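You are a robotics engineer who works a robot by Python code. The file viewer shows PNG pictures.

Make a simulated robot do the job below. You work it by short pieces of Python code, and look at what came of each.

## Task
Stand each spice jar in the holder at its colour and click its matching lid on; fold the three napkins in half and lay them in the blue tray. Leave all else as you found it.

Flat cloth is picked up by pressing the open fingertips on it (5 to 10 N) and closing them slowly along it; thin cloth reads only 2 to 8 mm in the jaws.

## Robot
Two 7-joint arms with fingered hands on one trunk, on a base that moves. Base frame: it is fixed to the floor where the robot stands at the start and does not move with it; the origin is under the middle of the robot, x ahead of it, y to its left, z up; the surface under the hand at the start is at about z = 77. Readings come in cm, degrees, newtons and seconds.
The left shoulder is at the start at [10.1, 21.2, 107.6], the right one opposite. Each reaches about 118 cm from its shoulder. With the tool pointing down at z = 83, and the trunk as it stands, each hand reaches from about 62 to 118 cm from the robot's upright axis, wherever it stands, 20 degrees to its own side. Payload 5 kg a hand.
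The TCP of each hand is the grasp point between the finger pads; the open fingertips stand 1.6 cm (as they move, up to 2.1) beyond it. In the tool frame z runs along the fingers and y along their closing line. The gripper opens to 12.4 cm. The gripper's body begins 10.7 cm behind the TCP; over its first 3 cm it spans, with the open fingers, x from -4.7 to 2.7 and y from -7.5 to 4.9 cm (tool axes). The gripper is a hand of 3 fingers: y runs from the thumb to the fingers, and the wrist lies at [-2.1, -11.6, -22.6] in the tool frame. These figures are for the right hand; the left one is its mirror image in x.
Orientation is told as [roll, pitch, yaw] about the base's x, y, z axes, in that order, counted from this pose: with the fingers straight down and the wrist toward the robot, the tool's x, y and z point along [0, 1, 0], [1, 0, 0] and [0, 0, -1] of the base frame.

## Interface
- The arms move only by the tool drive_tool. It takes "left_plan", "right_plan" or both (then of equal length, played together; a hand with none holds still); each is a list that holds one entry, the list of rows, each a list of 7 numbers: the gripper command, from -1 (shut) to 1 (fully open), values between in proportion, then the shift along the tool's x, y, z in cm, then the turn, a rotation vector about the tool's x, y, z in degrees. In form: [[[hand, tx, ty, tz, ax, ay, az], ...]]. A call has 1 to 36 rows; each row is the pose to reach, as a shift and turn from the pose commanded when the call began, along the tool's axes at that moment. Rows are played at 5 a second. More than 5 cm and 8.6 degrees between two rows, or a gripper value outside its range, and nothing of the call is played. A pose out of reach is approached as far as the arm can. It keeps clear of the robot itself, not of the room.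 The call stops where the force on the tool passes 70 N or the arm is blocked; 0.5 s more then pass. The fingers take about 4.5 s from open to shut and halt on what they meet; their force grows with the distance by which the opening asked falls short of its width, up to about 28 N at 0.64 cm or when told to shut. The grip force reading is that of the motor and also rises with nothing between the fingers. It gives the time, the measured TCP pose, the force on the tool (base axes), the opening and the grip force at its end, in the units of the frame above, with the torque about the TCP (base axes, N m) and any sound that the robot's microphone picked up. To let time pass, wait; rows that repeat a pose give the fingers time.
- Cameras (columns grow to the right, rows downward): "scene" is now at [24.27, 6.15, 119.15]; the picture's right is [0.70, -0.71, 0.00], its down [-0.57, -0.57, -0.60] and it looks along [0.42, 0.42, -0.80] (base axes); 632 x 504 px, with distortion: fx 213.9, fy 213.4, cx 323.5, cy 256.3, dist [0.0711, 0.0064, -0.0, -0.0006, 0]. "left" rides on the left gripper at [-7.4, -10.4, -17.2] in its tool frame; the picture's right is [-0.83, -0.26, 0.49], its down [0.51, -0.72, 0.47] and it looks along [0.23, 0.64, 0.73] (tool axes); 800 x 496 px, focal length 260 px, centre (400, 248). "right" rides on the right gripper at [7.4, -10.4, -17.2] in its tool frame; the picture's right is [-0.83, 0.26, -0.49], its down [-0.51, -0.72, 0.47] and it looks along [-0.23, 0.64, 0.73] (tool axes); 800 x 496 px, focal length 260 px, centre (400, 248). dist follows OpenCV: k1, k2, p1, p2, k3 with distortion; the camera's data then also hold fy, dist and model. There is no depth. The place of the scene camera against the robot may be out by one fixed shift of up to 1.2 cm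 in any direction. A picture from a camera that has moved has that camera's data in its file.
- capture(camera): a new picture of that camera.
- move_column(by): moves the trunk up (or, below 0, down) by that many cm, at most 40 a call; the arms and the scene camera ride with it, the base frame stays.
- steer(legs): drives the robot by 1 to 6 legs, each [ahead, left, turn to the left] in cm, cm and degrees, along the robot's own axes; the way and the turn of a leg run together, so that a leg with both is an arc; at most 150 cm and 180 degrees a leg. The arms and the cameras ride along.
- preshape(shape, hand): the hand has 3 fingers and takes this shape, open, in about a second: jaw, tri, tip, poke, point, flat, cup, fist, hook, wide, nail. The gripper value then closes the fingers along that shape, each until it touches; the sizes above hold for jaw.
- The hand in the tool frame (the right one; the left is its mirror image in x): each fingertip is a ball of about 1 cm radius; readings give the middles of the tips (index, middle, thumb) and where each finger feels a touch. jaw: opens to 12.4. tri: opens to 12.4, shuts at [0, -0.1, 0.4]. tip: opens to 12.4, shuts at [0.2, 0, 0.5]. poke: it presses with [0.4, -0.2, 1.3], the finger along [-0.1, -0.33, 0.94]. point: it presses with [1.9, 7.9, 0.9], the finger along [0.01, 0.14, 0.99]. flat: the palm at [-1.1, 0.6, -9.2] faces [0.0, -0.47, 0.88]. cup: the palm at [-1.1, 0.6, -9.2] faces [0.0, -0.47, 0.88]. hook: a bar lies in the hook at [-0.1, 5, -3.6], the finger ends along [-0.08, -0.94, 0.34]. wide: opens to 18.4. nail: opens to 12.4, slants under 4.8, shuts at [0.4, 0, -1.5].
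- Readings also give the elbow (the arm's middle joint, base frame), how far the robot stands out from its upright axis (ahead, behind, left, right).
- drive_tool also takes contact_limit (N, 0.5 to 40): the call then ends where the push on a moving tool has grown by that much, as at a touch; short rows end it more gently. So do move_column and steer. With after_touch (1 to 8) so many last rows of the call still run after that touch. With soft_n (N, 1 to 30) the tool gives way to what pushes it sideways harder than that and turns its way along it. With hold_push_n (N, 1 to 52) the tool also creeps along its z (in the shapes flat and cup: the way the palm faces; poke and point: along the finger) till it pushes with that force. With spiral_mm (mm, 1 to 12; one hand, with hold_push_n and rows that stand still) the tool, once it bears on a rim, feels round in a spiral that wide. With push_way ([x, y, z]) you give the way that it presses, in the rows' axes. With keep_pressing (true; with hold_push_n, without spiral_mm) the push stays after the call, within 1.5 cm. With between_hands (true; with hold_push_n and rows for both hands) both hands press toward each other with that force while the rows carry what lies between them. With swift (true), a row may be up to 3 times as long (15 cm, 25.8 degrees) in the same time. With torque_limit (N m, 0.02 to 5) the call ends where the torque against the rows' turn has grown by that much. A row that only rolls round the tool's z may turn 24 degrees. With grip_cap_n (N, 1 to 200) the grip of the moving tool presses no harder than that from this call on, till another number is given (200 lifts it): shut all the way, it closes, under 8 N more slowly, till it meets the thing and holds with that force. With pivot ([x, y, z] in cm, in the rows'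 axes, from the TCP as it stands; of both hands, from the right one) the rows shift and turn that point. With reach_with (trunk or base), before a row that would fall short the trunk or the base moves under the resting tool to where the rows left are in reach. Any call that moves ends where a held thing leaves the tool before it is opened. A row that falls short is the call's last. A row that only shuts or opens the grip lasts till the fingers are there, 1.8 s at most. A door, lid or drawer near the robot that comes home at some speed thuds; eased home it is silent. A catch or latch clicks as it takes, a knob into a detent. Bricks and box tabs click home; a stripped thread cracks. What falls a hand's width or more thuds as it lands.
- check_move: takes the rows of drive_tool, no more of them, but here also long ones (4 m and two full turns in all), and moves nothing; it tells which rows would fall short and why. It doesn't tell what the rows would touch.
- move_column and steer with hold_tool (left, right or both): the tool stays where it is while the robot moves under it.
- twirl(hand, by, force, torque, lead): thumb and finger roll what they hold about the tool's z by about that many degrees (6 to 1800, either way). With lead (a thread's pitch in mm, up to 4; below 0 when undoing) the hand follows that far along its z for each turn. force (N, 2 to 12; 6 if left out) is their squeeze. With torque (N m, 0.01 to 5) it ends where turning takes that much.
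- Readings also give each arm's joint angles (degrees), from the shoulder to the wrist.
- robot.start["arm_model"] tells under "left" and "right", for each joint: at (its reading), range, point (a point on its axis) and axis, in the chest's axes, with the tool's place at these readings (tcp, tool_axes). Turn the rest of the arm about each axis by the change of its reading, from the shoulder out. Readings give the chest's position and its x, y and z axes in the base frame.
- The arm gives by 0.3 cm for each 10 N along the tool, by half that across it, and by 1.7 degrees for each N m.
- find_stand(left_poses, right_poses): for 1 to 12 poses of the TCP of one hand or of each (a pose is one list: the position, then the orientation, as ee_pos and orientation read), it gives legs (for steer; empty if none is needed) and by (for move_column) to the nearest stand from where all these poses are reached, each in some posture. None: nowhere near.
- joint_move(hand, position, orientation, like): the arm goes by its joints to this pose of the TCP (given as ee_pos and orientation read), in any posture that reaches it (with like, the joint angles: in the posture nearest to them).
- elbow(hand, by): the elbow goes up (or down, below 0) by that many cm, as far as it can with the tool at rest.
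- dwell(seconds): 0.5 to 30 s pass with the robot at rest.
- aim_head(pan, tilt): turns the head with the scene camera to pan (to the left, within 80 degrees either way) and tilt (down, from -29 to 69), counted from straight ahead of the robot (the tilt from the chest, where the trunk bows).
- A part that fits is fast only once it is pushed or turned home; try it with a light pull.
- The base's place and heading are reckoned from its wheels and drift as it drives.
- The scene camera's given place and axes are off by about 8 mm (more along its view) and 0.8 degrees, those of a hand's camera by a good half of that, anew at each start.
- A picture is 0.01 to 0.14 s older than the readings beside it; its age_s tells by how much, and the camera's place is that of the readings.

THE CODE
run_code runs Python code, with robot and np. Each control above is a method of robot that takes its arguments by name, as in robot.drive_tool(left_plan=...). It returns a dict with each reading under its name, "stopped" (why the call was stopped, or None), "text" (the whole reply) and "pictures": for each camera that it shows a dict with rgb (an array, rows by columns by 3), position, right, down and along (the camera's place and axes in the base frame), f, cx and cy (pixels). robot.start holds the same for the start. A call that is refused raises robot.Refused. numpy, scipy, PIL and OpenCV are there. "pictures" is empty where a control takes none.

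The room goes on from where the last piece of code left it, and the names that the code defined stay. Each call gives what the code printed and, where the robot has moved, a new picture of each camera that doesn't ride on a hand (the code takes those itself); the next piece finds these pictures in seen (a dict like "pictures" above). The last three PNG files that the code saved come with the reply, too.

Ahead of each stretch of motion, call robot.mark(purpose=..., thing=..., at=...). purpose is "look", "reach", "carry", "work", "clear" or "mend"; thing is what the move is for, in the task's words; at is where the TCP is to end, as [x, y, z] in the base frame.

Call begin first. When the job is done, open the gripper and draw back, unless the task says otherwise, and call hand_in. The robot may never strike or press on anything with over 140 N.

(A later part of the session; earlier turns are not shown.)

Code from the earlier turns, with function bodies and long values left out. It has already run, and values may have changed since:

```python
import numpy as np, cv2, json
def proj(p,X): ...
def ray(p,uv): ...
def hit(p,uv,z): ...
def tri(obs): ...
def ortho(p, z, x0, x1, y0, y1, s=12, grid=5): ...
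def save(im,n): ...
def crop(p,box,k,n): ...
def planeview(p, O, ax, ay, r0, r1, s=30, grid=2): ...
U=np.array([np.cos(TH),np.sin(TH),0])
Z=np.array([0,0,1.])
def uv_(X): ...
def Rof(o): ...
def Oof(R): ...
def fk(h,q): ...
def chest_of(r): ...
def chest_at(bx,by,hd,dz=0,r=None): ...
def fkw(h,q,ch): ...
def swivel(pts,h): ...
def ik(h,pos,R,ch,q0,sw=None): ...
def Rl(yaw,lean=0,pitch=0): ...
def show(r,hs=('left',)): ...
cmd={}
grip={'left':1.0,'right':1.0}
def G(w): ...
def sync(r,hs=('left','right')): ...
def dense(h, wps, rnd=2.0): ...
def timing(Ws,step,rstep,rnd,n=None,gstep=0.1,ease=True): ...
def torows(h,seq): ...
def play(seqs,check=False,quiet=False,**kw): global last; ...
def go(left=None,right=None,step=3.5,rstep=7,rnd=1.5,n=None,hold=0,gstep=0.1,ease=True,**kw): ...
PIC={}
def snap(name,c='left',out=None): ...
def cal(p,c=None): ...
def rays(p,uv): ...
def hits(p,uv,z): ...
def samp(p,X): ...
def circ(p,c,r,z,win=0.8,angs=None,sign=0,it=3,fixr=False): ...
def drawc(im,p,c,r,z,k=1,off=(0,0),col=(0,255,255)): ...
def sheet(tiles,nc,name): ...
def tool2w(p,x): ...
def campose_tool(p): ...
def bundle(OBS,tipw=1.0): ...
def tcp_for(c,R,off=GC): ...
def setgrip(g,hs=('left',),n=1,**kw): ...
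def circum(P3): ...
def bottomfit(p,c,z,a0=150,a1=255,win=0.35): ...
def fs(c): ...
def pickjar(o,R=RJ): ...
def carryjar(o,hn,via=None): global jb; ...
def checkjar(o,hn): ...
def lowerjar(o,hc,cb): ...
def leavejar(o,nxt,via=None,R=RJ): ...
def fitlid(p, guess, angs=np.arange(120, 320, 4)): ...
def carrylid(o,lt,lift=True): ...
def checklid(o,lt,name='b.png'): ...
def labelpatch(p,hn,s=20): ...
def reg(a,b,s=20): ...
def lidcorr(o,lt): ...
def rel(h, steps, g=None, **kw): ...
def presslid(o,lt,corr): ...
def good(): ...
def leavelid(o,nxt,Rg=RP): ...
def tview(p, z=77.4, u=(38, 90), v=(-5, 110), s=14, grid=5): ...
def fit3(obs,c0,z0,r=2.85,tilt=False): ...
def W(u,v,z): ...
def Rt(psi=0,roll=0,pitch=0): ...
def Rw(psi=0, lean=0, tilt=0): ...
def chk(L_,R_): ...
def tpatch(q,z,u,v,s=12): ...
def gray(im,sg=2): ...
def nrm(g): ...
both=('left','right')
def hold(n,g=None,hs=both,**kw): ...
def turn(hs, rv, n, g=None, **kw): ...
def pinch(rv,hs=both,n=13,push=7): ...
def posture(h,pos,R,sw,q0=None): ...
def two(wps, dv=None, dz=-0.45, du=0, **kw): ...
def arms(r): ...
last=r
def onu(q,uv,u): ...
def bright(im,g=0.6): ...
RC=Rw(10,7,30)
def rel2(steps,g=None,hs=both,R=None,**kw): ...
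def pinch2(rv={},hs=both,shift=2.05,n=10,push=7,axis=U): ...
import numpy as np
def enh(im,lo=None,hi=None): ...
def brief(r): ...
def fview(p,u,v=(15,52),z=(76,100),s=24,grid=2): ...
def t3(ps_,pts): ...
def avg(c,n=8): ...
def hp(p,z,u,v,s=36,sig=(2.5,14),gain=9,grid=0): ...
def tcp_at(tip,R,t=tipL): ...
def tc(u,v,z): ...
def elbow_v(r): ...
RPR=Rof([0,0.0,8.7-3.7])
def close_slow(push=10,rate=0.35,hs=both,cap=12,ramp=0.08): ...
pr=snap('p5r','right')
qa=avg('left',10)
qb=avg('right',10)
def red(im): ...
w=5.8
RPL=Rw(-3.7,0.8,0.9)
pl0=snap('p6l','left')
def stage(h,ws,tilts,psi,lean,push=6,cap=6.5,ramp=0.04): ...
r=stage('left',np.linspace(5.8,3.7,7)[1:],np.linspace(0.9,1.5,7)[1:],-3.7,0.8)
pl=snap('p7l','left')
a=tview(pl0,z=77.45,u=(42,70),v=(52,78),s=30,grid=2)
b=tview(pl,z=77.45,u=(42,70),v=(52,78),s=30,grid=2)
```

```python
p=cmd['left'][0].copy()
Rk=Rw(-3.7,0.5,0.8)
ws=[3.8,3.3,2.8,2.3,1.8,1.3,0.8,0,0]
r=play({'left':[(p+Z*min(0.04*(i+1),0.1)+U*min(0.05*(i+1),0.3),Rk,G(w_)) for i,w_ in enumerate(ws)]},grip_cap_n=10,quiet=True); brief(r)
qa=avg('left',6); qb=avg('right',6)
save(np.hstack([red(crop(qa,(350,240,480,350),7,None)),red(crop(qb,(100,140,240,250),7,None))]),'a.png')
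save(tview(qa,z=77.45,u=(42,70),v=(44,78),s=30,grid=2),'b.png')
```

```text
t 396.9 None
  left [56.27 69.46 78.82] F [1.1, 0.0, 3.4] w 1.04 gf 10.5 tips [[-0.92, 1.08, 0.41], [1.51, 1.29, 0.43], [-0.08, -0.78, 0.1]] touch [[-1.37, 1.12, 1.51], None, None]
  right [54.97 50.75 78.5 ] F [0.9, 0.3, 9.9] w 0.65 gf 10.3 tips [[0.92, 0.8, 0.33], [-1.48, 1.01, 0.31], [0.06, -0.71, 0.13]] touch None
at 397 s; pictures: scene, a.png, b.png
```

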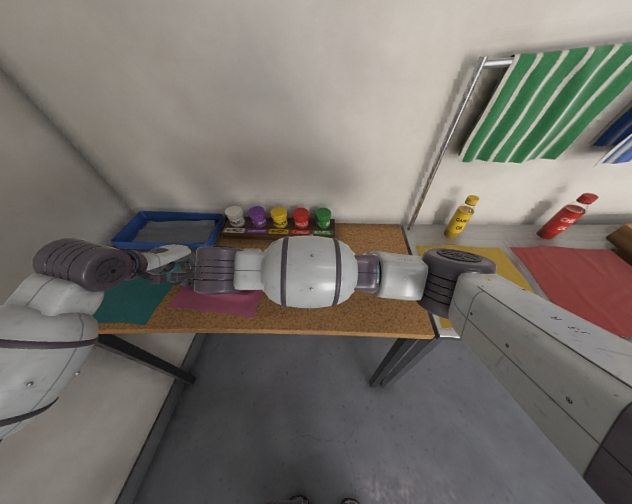

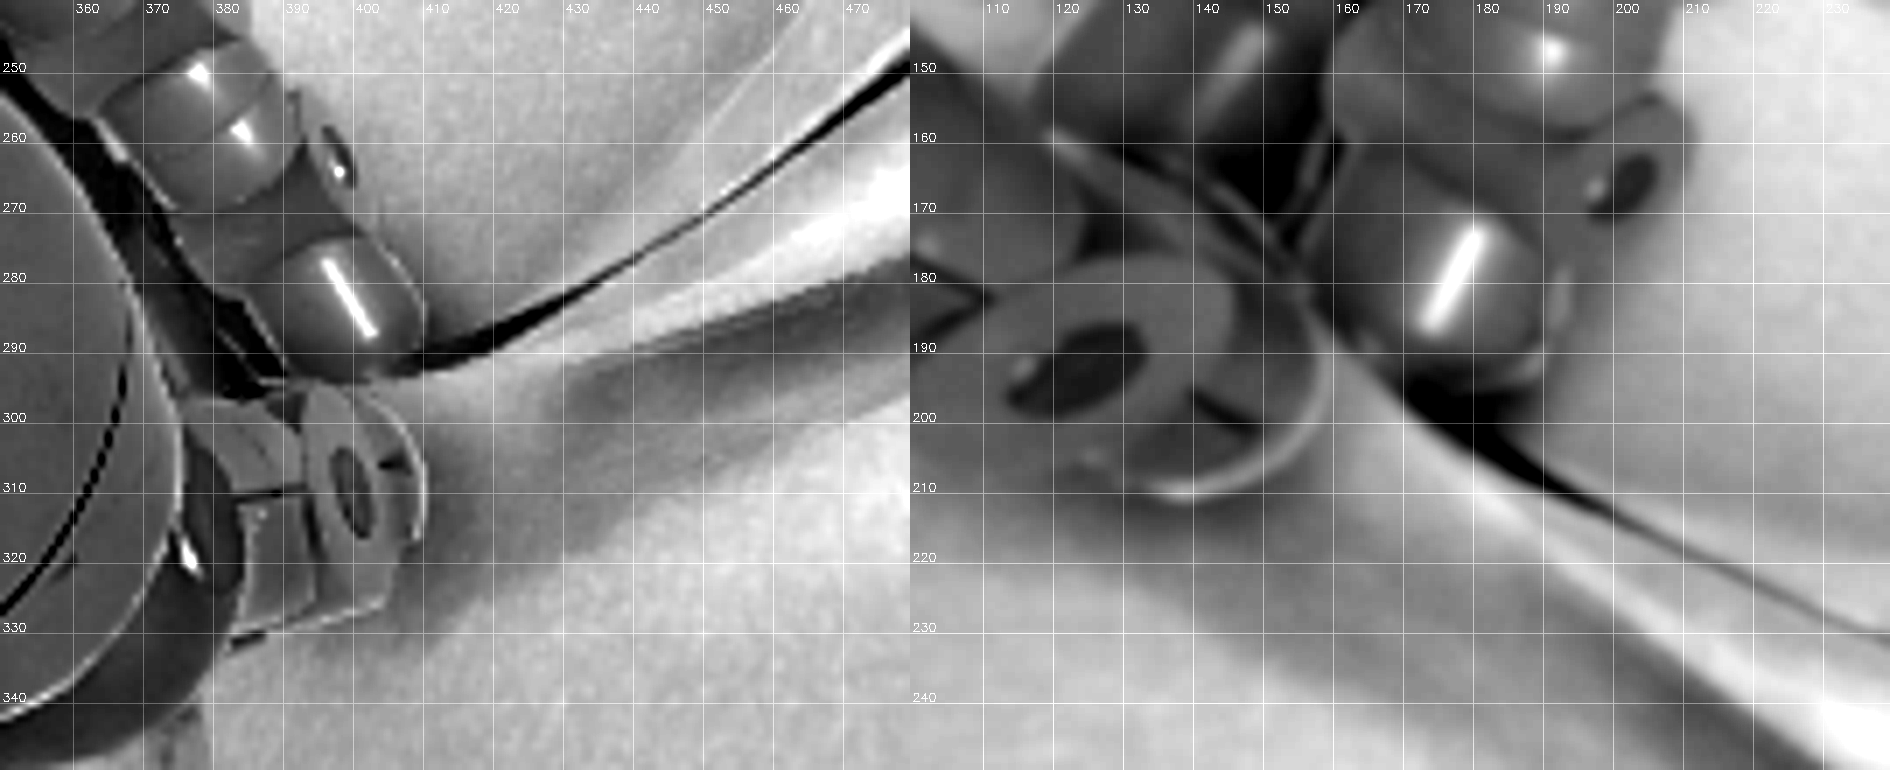

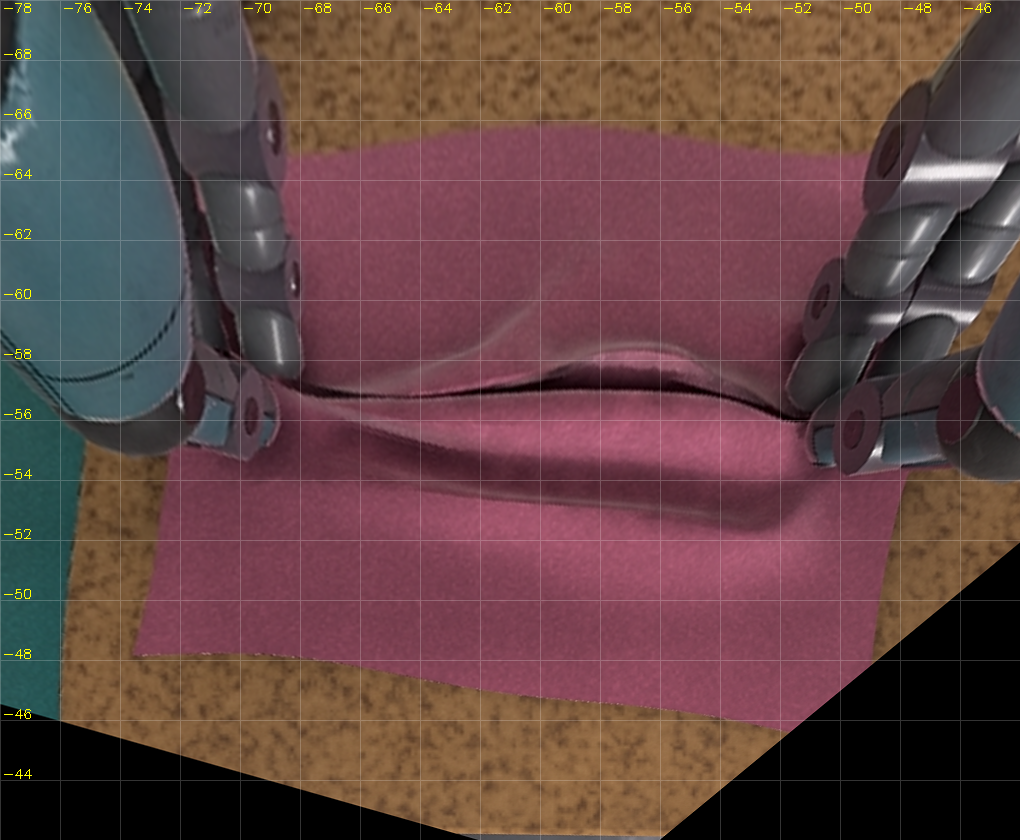

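```python
robot.mark(purpose='work',thing='pink napkin',at=list(W(57,69.6,93)))
r=hold(2,g=-1,grip_cap_n=18,quiet=True); brief(r)
R0_=Rw(0,0,3)
r=go(left=[(W(56.3,69.5,82),RPL),(W(57,69.7,93),R0_)],right=[(W(55.1,50.7,81.65),RPR),(W(57,50.8,92.55),R0_)],step=1.2,rnd=0.8,quiet=True); brief(r); arms(r)
pl=snap('p8l','left'); pr=snap('p8r','right'); ps=snap('p8s','scene')
save(np.hstack([crop(pl,(340,130,740,420),2,None),crop(pr,(40,130,440,420),2,None)]),'b.png')
save(bright(crop(ps,(150,215,310,310),8,None),0.7),'a.png')
```

```text
t 398.0 None
  left [56.28 69.44 78.87] F [1.1, 0.0, 4.3] w 0.65 gf 17.9 tips [[-0.74, 1.07, 0.41], [1.41, 0.98, 0.25], [-0.22, -0.81, 0.23]] touch [[-1.34, 1.07, 1.53], None, None]
  right [54.98 50.75 78.51] F [1.5, 0.0, 10.1] w 0.4 gf 18.1 tips [[0.89, 0.82, 0.35], [-1.62, 0.83, 0.34], [0.03, -0.55, 0.15]] touch None
t 401.3 None
  left [57.01 69.75 92.71] F [-0.1, -0.9, 0.0] w 0.65 gf 17.5 tips [[-0.89, 1.08, 0.42], [1.41, 0.98, 0.25], [-0.22, -0.81, 0.23]] touch None
  right [57.07 50.78 92.15] F [0.3, 1.2, -0.3] w 0.4 gf 18.3 tips [[0.83, 0.78, 0.43], [-1.63, 0.73, 0.39], [0.0, -0.41, -0.04]] touch None
left tcp [57.01 69.75 92.71] swivel 45 elbow [ 9. 85. 90.] bulge [ 32.  78. 105.] wrist [ 44.  72. 115.]
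right tcp [57.07 50.78 92.15] swivel 68 elbow [ 47.   5. 105.] bulge [ 47.  32. 110.] wrist [ 45.  49. 114.]
at 402 s; pictures: scene, b.png, a.png
```

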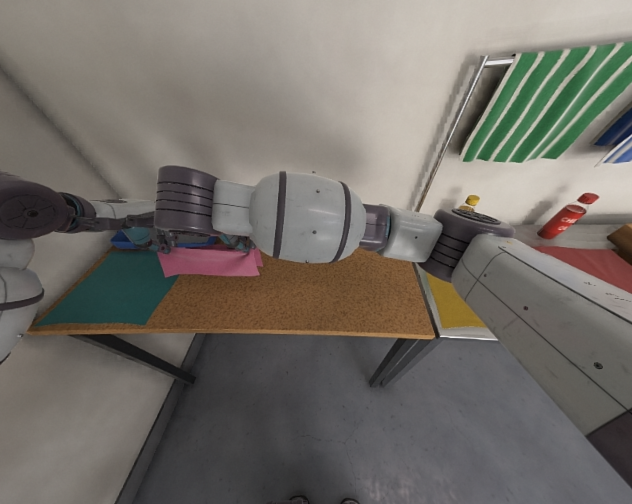

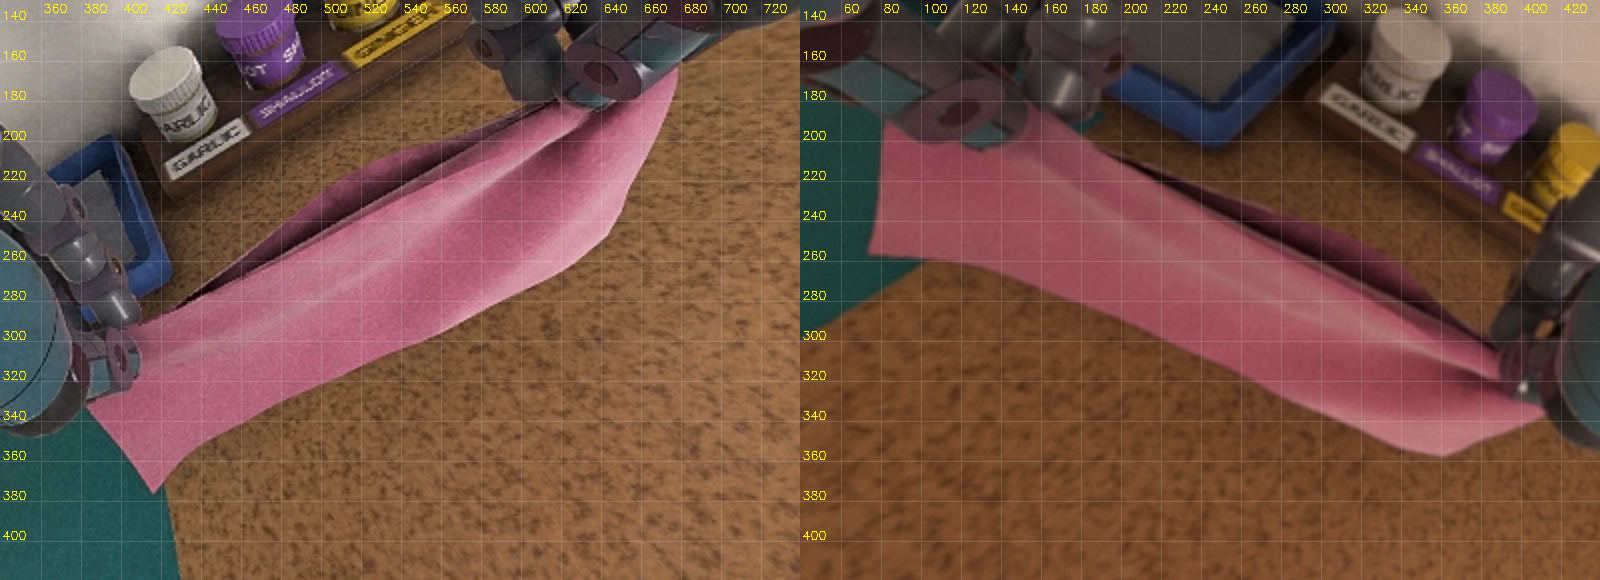

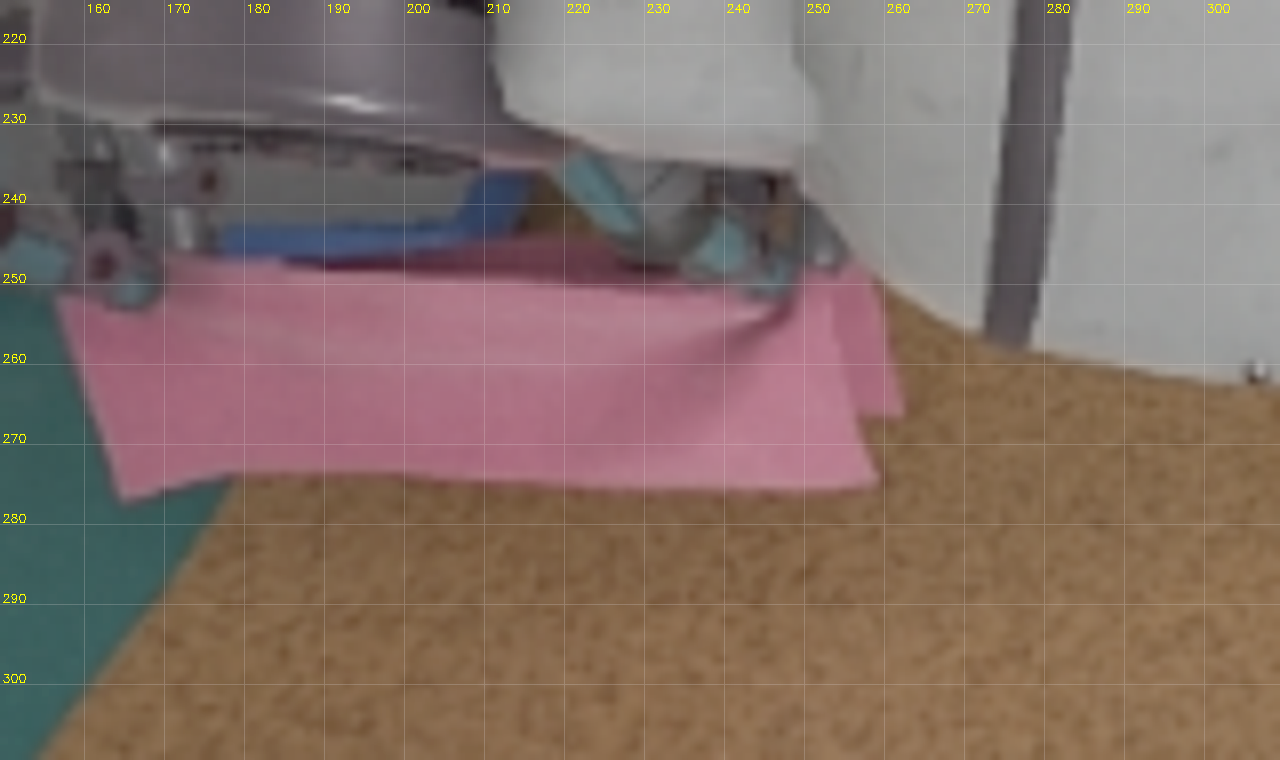

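```python
DV=19.0
robot.mark(purpose='carry',thing='pink napkin',at=list(W(80.1,94.2,82.4)))
r=two([(62.5,88,92.3,Rw(9,6.5,27))],dv=DV,dz=-0.45,step=3,rnd=3,quiet=True)
if elbow_v(r)<87 and not r['stopped']:
    r=two([(65,94.2,90.3,RC),(71,94.2,87.4,RC),(76.5,94.2,84.9,RC),(80.3,94.2,82.4,RC)],dv=DV,dz=-0.75,du=0.3,step=1.3,rnd=0.8,quiet=True)
brief(r)
qa=avg('left',6); qb=avg('right',6); PIC['p9l']=qa; PIC['p9r']=qb
a=bright(tview(qa,z=78.5,u=(66,90),v=(66,102),s=24,grid=2),0.7)
b=bright(tview(qb,z=78.5,u=(66,90),v=(66,102),s=24,grid=2),0.7)
save(np.hstack([a,b]),'a.png')
save(bright(np.vstack([qa['rgb'],qb['rgb']]),0.7),'b.png')
```

```text
left tcp [62.56 88.07 91.97] swivel 39 elbow [ 3. 81. 86.] bulge [27. 85. 98.] wrist [ 42.  86. 107.]
right tcp [62.53 69.01 91.32] swivel 76 elbow [ 47.  18. 107.] bulge [ 46.  46. 106.] wrist [ 43.  63. 106.]
left tcp [80.09 94.22 82.49] swivel 35 elbow [17. 79. 87.] bulge [43. 88. 91.] wrist [59. 91. 96.]
right tcp [80.04 75.04 81.41] swivel 73 elbow [ 41.  29. 104.] bulge [54. 53. 98.] wrist [60. 68. 95.]
t 408.8 None
  left [80.09 94.22 82.49] F [0.6, -2.5, 0.3] w 0.65 gf 18.6 tips [[-0.89, 1.08, 0.42], [1.41, 0.98, 0.25], [-0.16, -0.81, 0.15]] touch None
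  right [80.04 75.04 81.41] F [0.0, 2.2, -0.6] w 0.4 gf 18.3 tips [[0.83, 0.78, 0.43], [-1.63, 0.73, 0.39], [0.0, -0.41, -0.04]] touch None
at 409 s; pictures: scene, a.png, b.png
```

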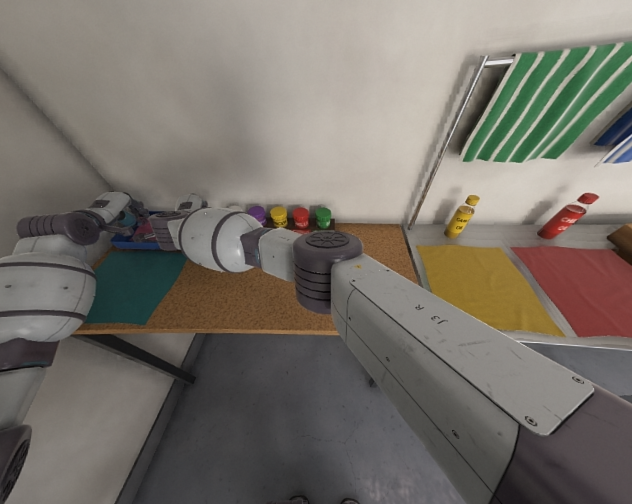

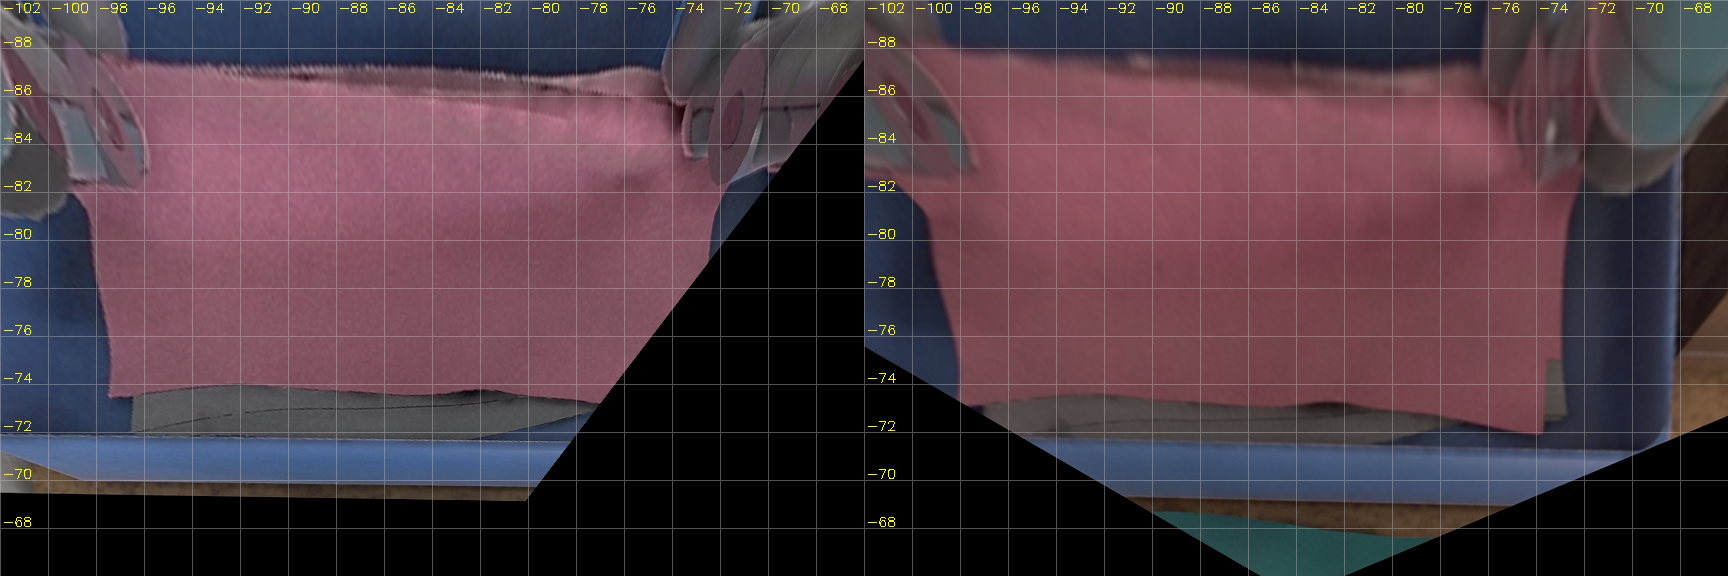

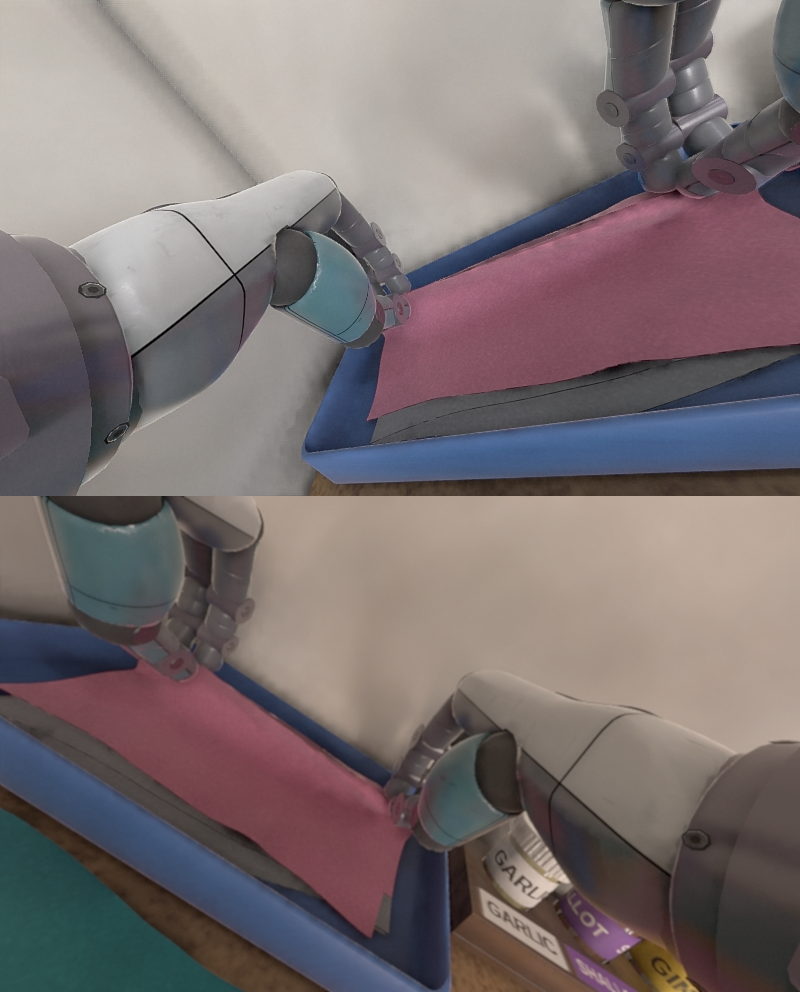

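```python
P=[PIC['p8l'],PIC['p8r'],PIC['p8s']]
print(t3(P,[(643,247),(360,357),(259.3,275.3)]))
print(t3(P,[(415.5,376),(74,256.5),(164.7,277)]))
c=cal(PIC['p8s'])
for px in [(262.5,266.5),(259.3,275.3)]:
    d=ray(c,px); o=c['position']
    for z in (80,81,82,83,84,85):
        print(px,z,uv_(o+d*(z-o[2])/d[2]))
def rr(im): 
    g=im[...,0].astype(float); lo,hi=np.percentile(g,1),np.percentile(g,99.5); return np.clip((g-lo)/(hi-lo)*255,0,255).astype(np.uint8)
qa=avg('left',20); qb=avg('right',20)
save(np.hstack([rr(tview(qa,z=78.6,u=(70,84),v=(88,101),s=60,grid=1)),rr(tview(qb,z=78.6,u=(70,84),v=(70,83),s=60,grid=1))]),'a.png')
im=qa['rgb'].astype(np.float32)[...,0]
d=cv2.GaussianBlur(im,(0,0),2)-cv2.GaussianBlur(im,(0,0),9)
save(cv2.resize(np.clip(128+14*d,0,255).astype(np.uint8)[160:440,350:800],None,fx=3.4,fy=3.4,interpolation=cv2.INTER_CUBIC),'b.png')
```

```text
(array([56.62, 49.06, 81.38]), [0.11, 0.09, 0.02])
(array([54.04, 73.28, 83.83]), [0.09, 0.15, 0.07])
(262.5, 266.5) 80 [60.97 49.28 80.  ]
(262.5, 266.5) 81 [60.2  48.92 81.  ]
(262.5, 266.5) 82 [59.44 48.55 82.  ]
(262.5, 266.5) 83 [58.67 48.19 83.  ]
(262.5, 266.5) 84 [57.91 47.82 84.  ]
(262.5, 266.5) 85 [57.14 47.46 85.  ]
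(259.3, 275.3) 80 [57.56 49.56 80.  ]
(259.3, 275.3) 81 [56.86 49.19 81.  ]
(259.3, 275.3) 82 [56.16 48.82 82.  ]
(259.3, 275.3) 83 [55.46 48.45 83.  ]
(259.3, 275.3) 84 [54.75 48.08 84.  ]
(259.3, 275.3) 85 [54.05 47.71 85.  ]
at 409 s; pictures: a.png, b.png
```

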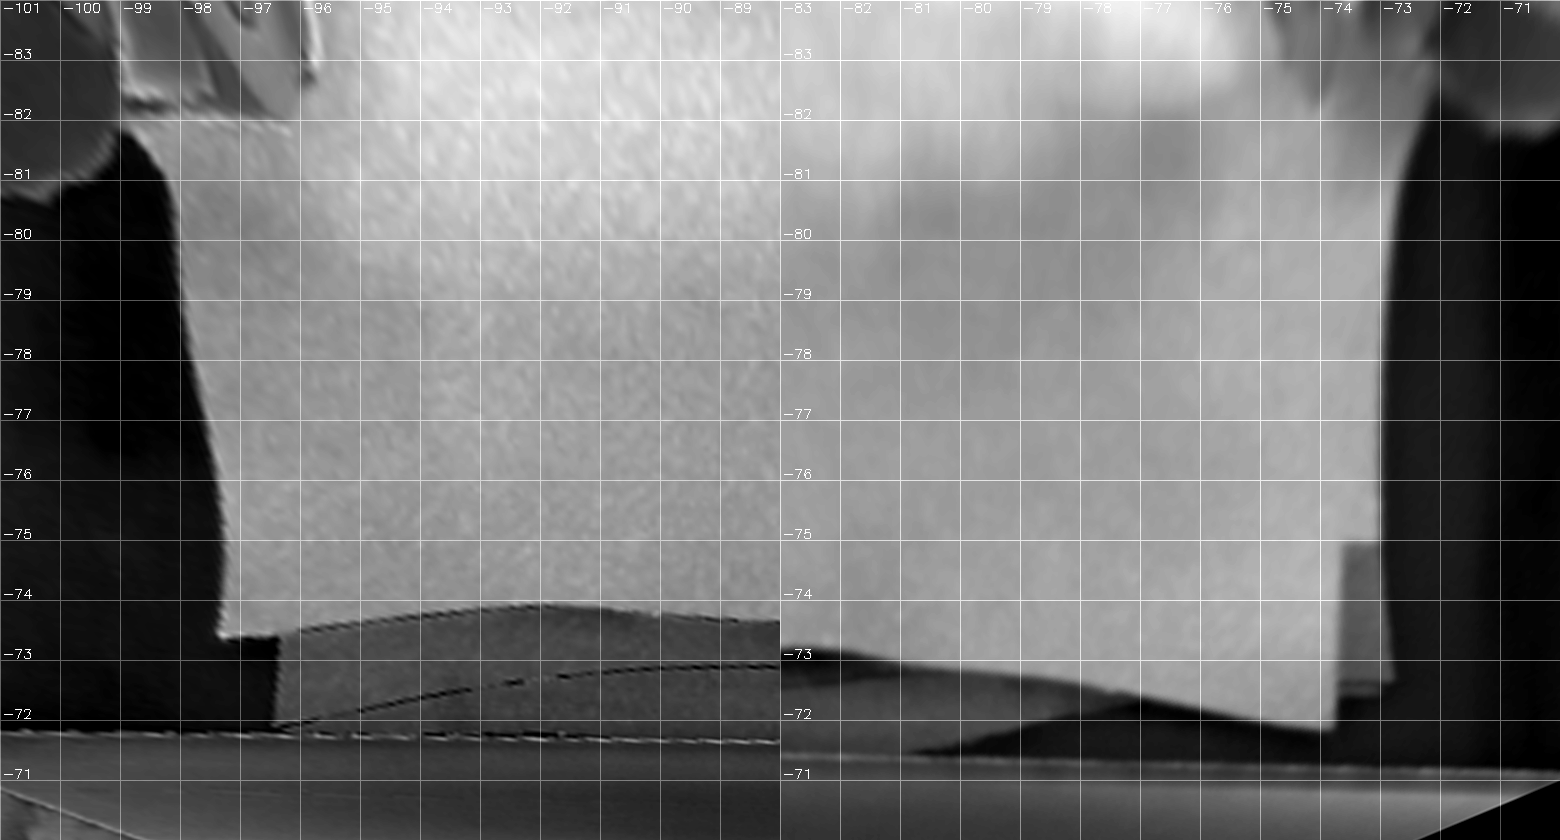

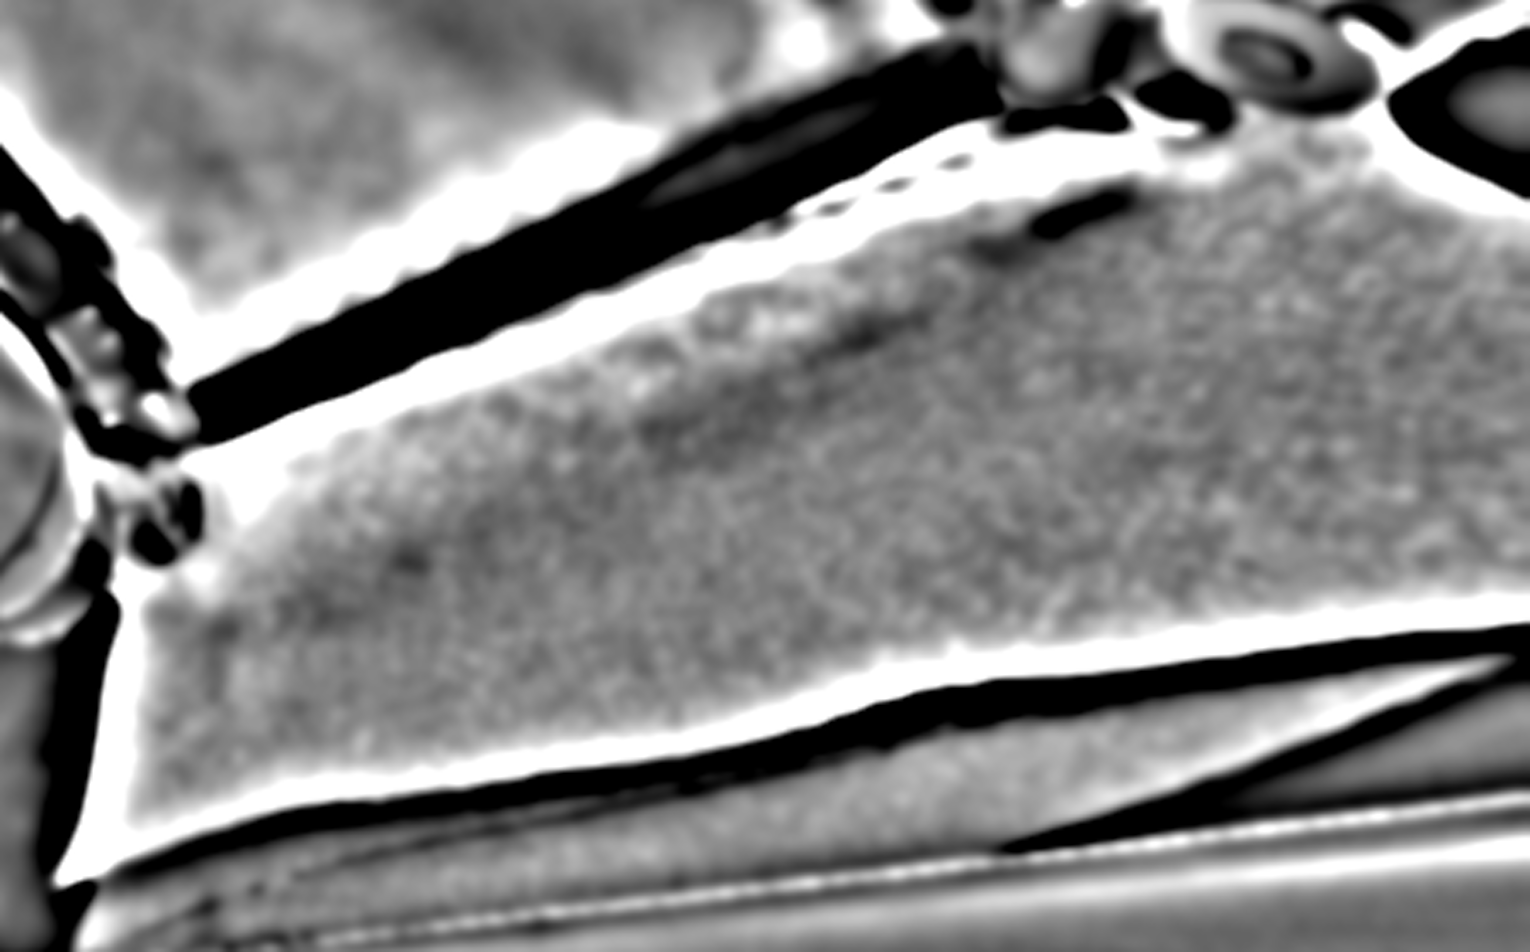

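```python
robot.mark(purpose='clear',thing='pink napkin',at=list(W(77,92,89)))
r=go(left=[(W(80.5,94.1,82.2),RC,G(1.2)),(W(81.4,94.1,82.5),RC,G(2.8)),(W(81.2,94,85.3),RC,G(3)),(W(77,92,89),Rw(9,6,27),G(3.6))],
     right=[(W(81.0,75.3,81.5),RC,G(1.2)),(W(82.1,75.3,81.9),RC,G(2.8)),(W(81.6,75.2,84.8),RC,G(3)),(W(77.3,73.2,88.5),Rw(9,6,27),G(3.6))],step=1.5,gstep=0.06,rnd=0.4,quiet=True); brief(r)
qa=avg('left',8); qb=avg('right',8); PIC['p10l']=qa; PIC['p10r']=qb
a=bright(tview(qa,z=78.5,u=(66,90),v=(66,102),s=24,grid=2),0.7)
b=bright(tview(qb,z=78.5,u=(66,90),v=(66,102),s=24,grid=2),0.7)
save(np.hstack([a,b]),'a.png')
save(bright(np.vstack([cv2.resize(qa['rgb'][190:480,350:800],None,fx=2.5,fy=2.5,interpolation=cv2.INTER_CUBIC),cv2.resize(qb['rgb'][180:496,0:450],None,fx=2.5,fy=2.5,interpolation=cv2.INTER_CUBIC)]),0.7),'b.png')
```

```text
t 409.8 None
  left [80.17 94.18 82.36] F [0.3, -0.4, 0.2] w 0.5 gf 2.8 tips [[-0.82, 1.04, 0.5], [1.67, 1.08, 0.42], [-0.12, -0.92, 0.19]] touch None
  right [80.22 74.9  81.4 ] F [0.6, 0.2, -0.7] w 0.43 gf 0.0 tips [[0.85, 1.13, 0.46], [-1.56, 1.14, 0.36], [0.03, -1.21, 0.25]] touch None
at 410 s; pictures: scene, a.png, b.png
```

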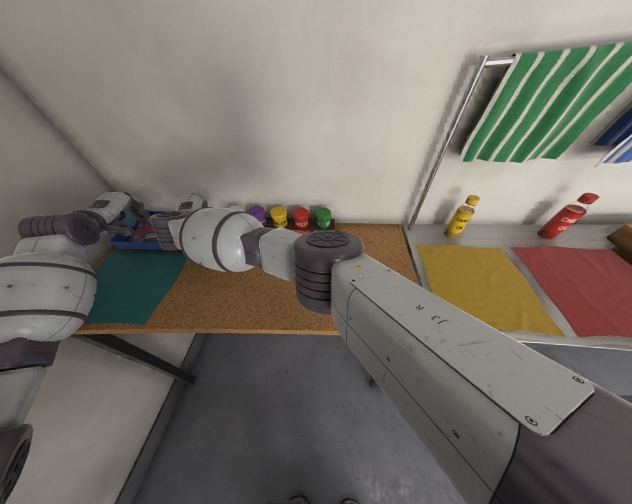

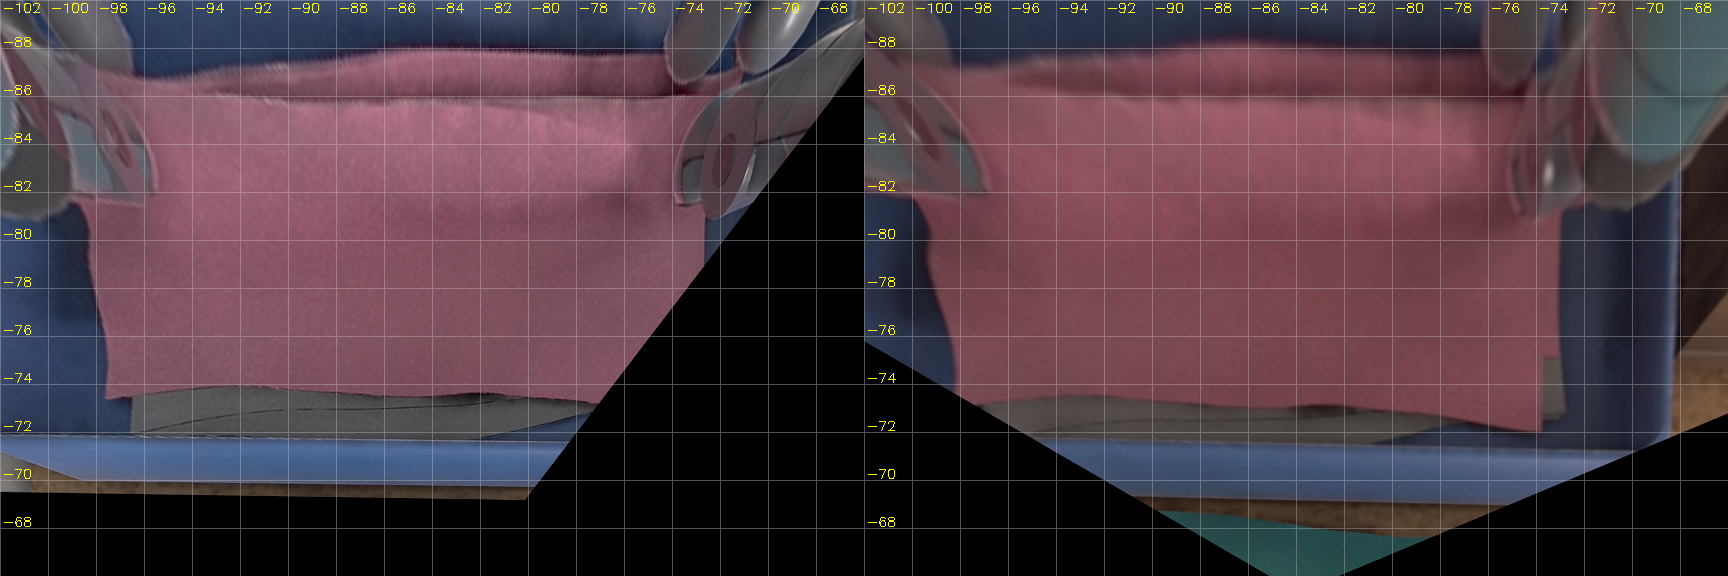

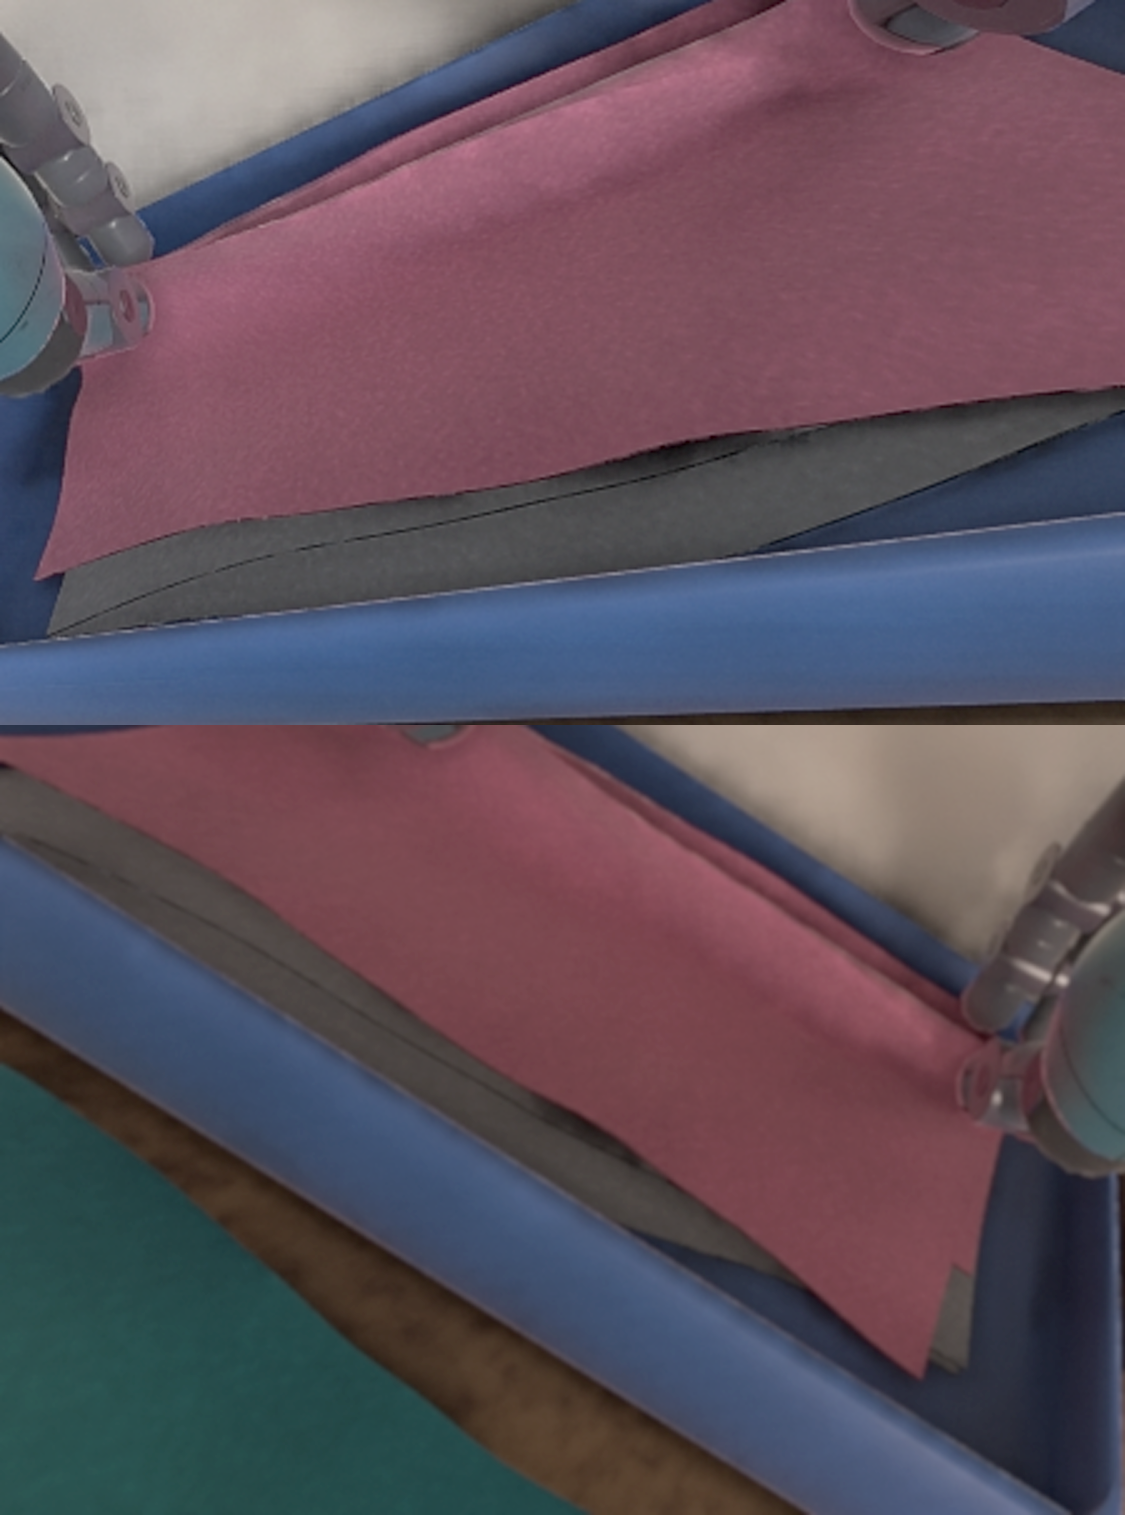

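```python
print('\n'.join(last['text'].split('\n')[-4:])); print(grip)
save(np.vstack([np.hstack([rr(crop(qa,(340,250,480,350),6,None)),rr(crop(qb,(110,140,250,240),6,None))]),np.hstack([rr(crop(qa,(600,140,740,240),6,None)),rr(crop(qb,(330,260,470,360),6,None))])]),'a.png')
```

```text
stands out: [89.0, 26.0, 71.0, 30.0]
chest position: [-3.17, 28.32, 123.18]
chest axes: [[0.8709, 0.1183, -0.477], [-0.1346, 0.9909, 0.0], [0.4727, 0.0642, 0.8789]]
head pan, tilt: [2.0, 50.0]
{'left': -0.4193548387096774, 'right': -0.4193548387096774}
at 410 s; pictures: a.png
```

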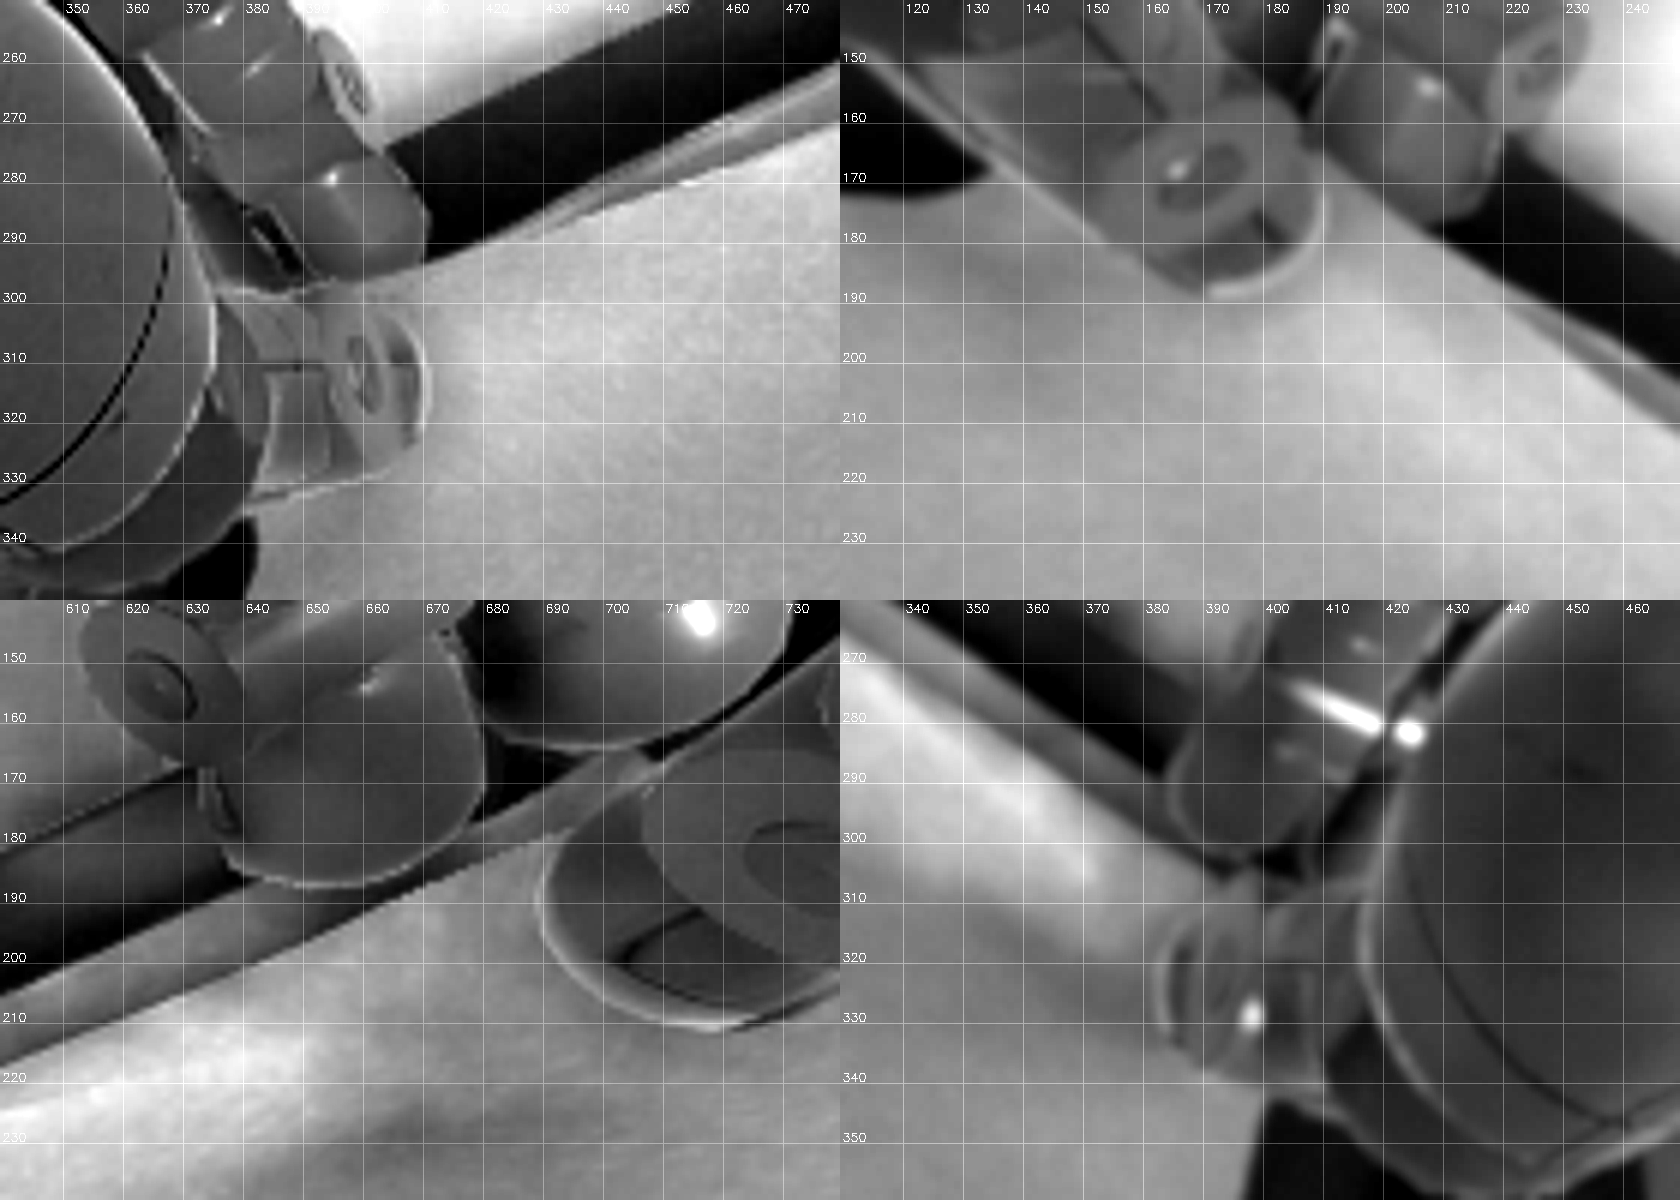

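```python
print(last['text'])
grip['left']=G(0.5); grip['right']=G(0.5)
for R_ in [RC,Rw(10,7,24),Rw(14,10,30),Rw(10,7,36)]:
    go(right=[(W(82.8,75.2,81.2),R_,-1)],step=0.7,check=True)
```

```text
clock: 409.8
left_ee_pos: [65.0, 105.22, 82.36]
left_orientation: [1.3, -31.1, 20.3]
left_contact_force: [0.3, -0.4, 0.2]
left_moment: [0.05, 0.08, 0.08]
left_width: 0.5
left_grasp_force: 2.8
left_shape: jaw
left_fingertips: [[-0.82, 1.04, 0.5], [1.67, 1.08, 0.42], [-0.12, -0.92, 0.19]]
left_joint angles: [43.7, 37.9, 11.4, 81.7, 34.5, -37.0, -2.5]
left_elbow: [4.7, 80.89, 87.1]
right_ee_pos: [67.97, 86.17, 81.4]
right_orientation: [0.8, -30.2, 20.2]
right_contact_force: [0.6, 0.2, -0.7]
right_moment: [0.04, -0.03, 0.01]
right_width: 0.43
right_grasp_force: 0.0
right_shape: jaw
right_fingertips: [[0.85, 1.13, 0.46], [-1.56, 1.14, 0.36], [0.03, -1.21, 0.25]]
right_joint angles: [93.6, -23.6, -91.8, 44.2, -1.4, -55.7, 87.8]
right_elbow: [36.51, 35.0, 104.3]
right hand out of reach, approached as far as the arm can: row 2 (row 2: joint 2 at its end (1 is at the shoulder); short by 0.3 cm and 0.0 degrees)
left joints allow a turn about the tool's z of: [170.0, -30.0]
right joints allow a turn about the tool's z of: [0.0, -50.0]
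trunk travel left (down, up): [-41.8, 14.6]
robot x, y, heading: [-8.94, 27.59, 7.8]
stands out: [89.0, 26.0, 71.0, 30.0]
chest position: [-3.17, 28.32, 123.18]
chest axes: [[0.8709, 0.1183, -0.477], [-0.1346, 0.9909, 0.0], [0.4727, 0.0642, 0.8789]]
head pan, tilt: [2.0, 50.0]
right hand would fall short: row 2, 3, 4, 5, 6 (row 2: joint 2 at its end (1 is at the shoulder); short by 0.6 cm and 0.0 degrees; the last pose is in reach with the trunk moved by -15.0 cm; with reach_with the robot looks for a place from which the rows are in reach)
right fingertips at the last pose, as now bent (base frame): [[71.5, 88.1, 81.5], [72.2, 85.9, 81.4], [69.5, 86.5, 80.2]]
right hand would fall short: row 2, 3, 4, 5, 6 (row 2: joint 2 at its end (1 is at the shoulder); short by 0.7 cm and 1.0 degrees; the last pose is in reach with the trunk moved by -15.0 cm; with reach_with the robot looks for a place from which the rows are in reach)
right fingertips at the last pose, as now bent (base frame): [[71.5, 88.1, 81.4], [72.2, 85.9, 81.2], [69.4, 86.5, 80.3]]
every row is in reach
right fingertips at the last pose, as now bent (base frame): [[71.4, 88.2, 81.5], [72.3, 86.1, 81.4], [69.6, 86.5, 80.1]]
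right hand would fall short: row 2, 3, 4, 5, 6 (row 2: joint 2 at its end (1 is at the shoulder); short by 0.6 cm and 1.0 degrees; the last pose is in reach with the trunk moved by -15.0 cm; with reach_with the robot looks for a place from which the rows are in reach)
right fingertips at the last pose, as now bent (base frame): [[71.4, 88.1, 81.6], [72.2, 85.9, 81.5], [69.7, 86.6, 80.1]]
at 410 s; pictures: scene
```

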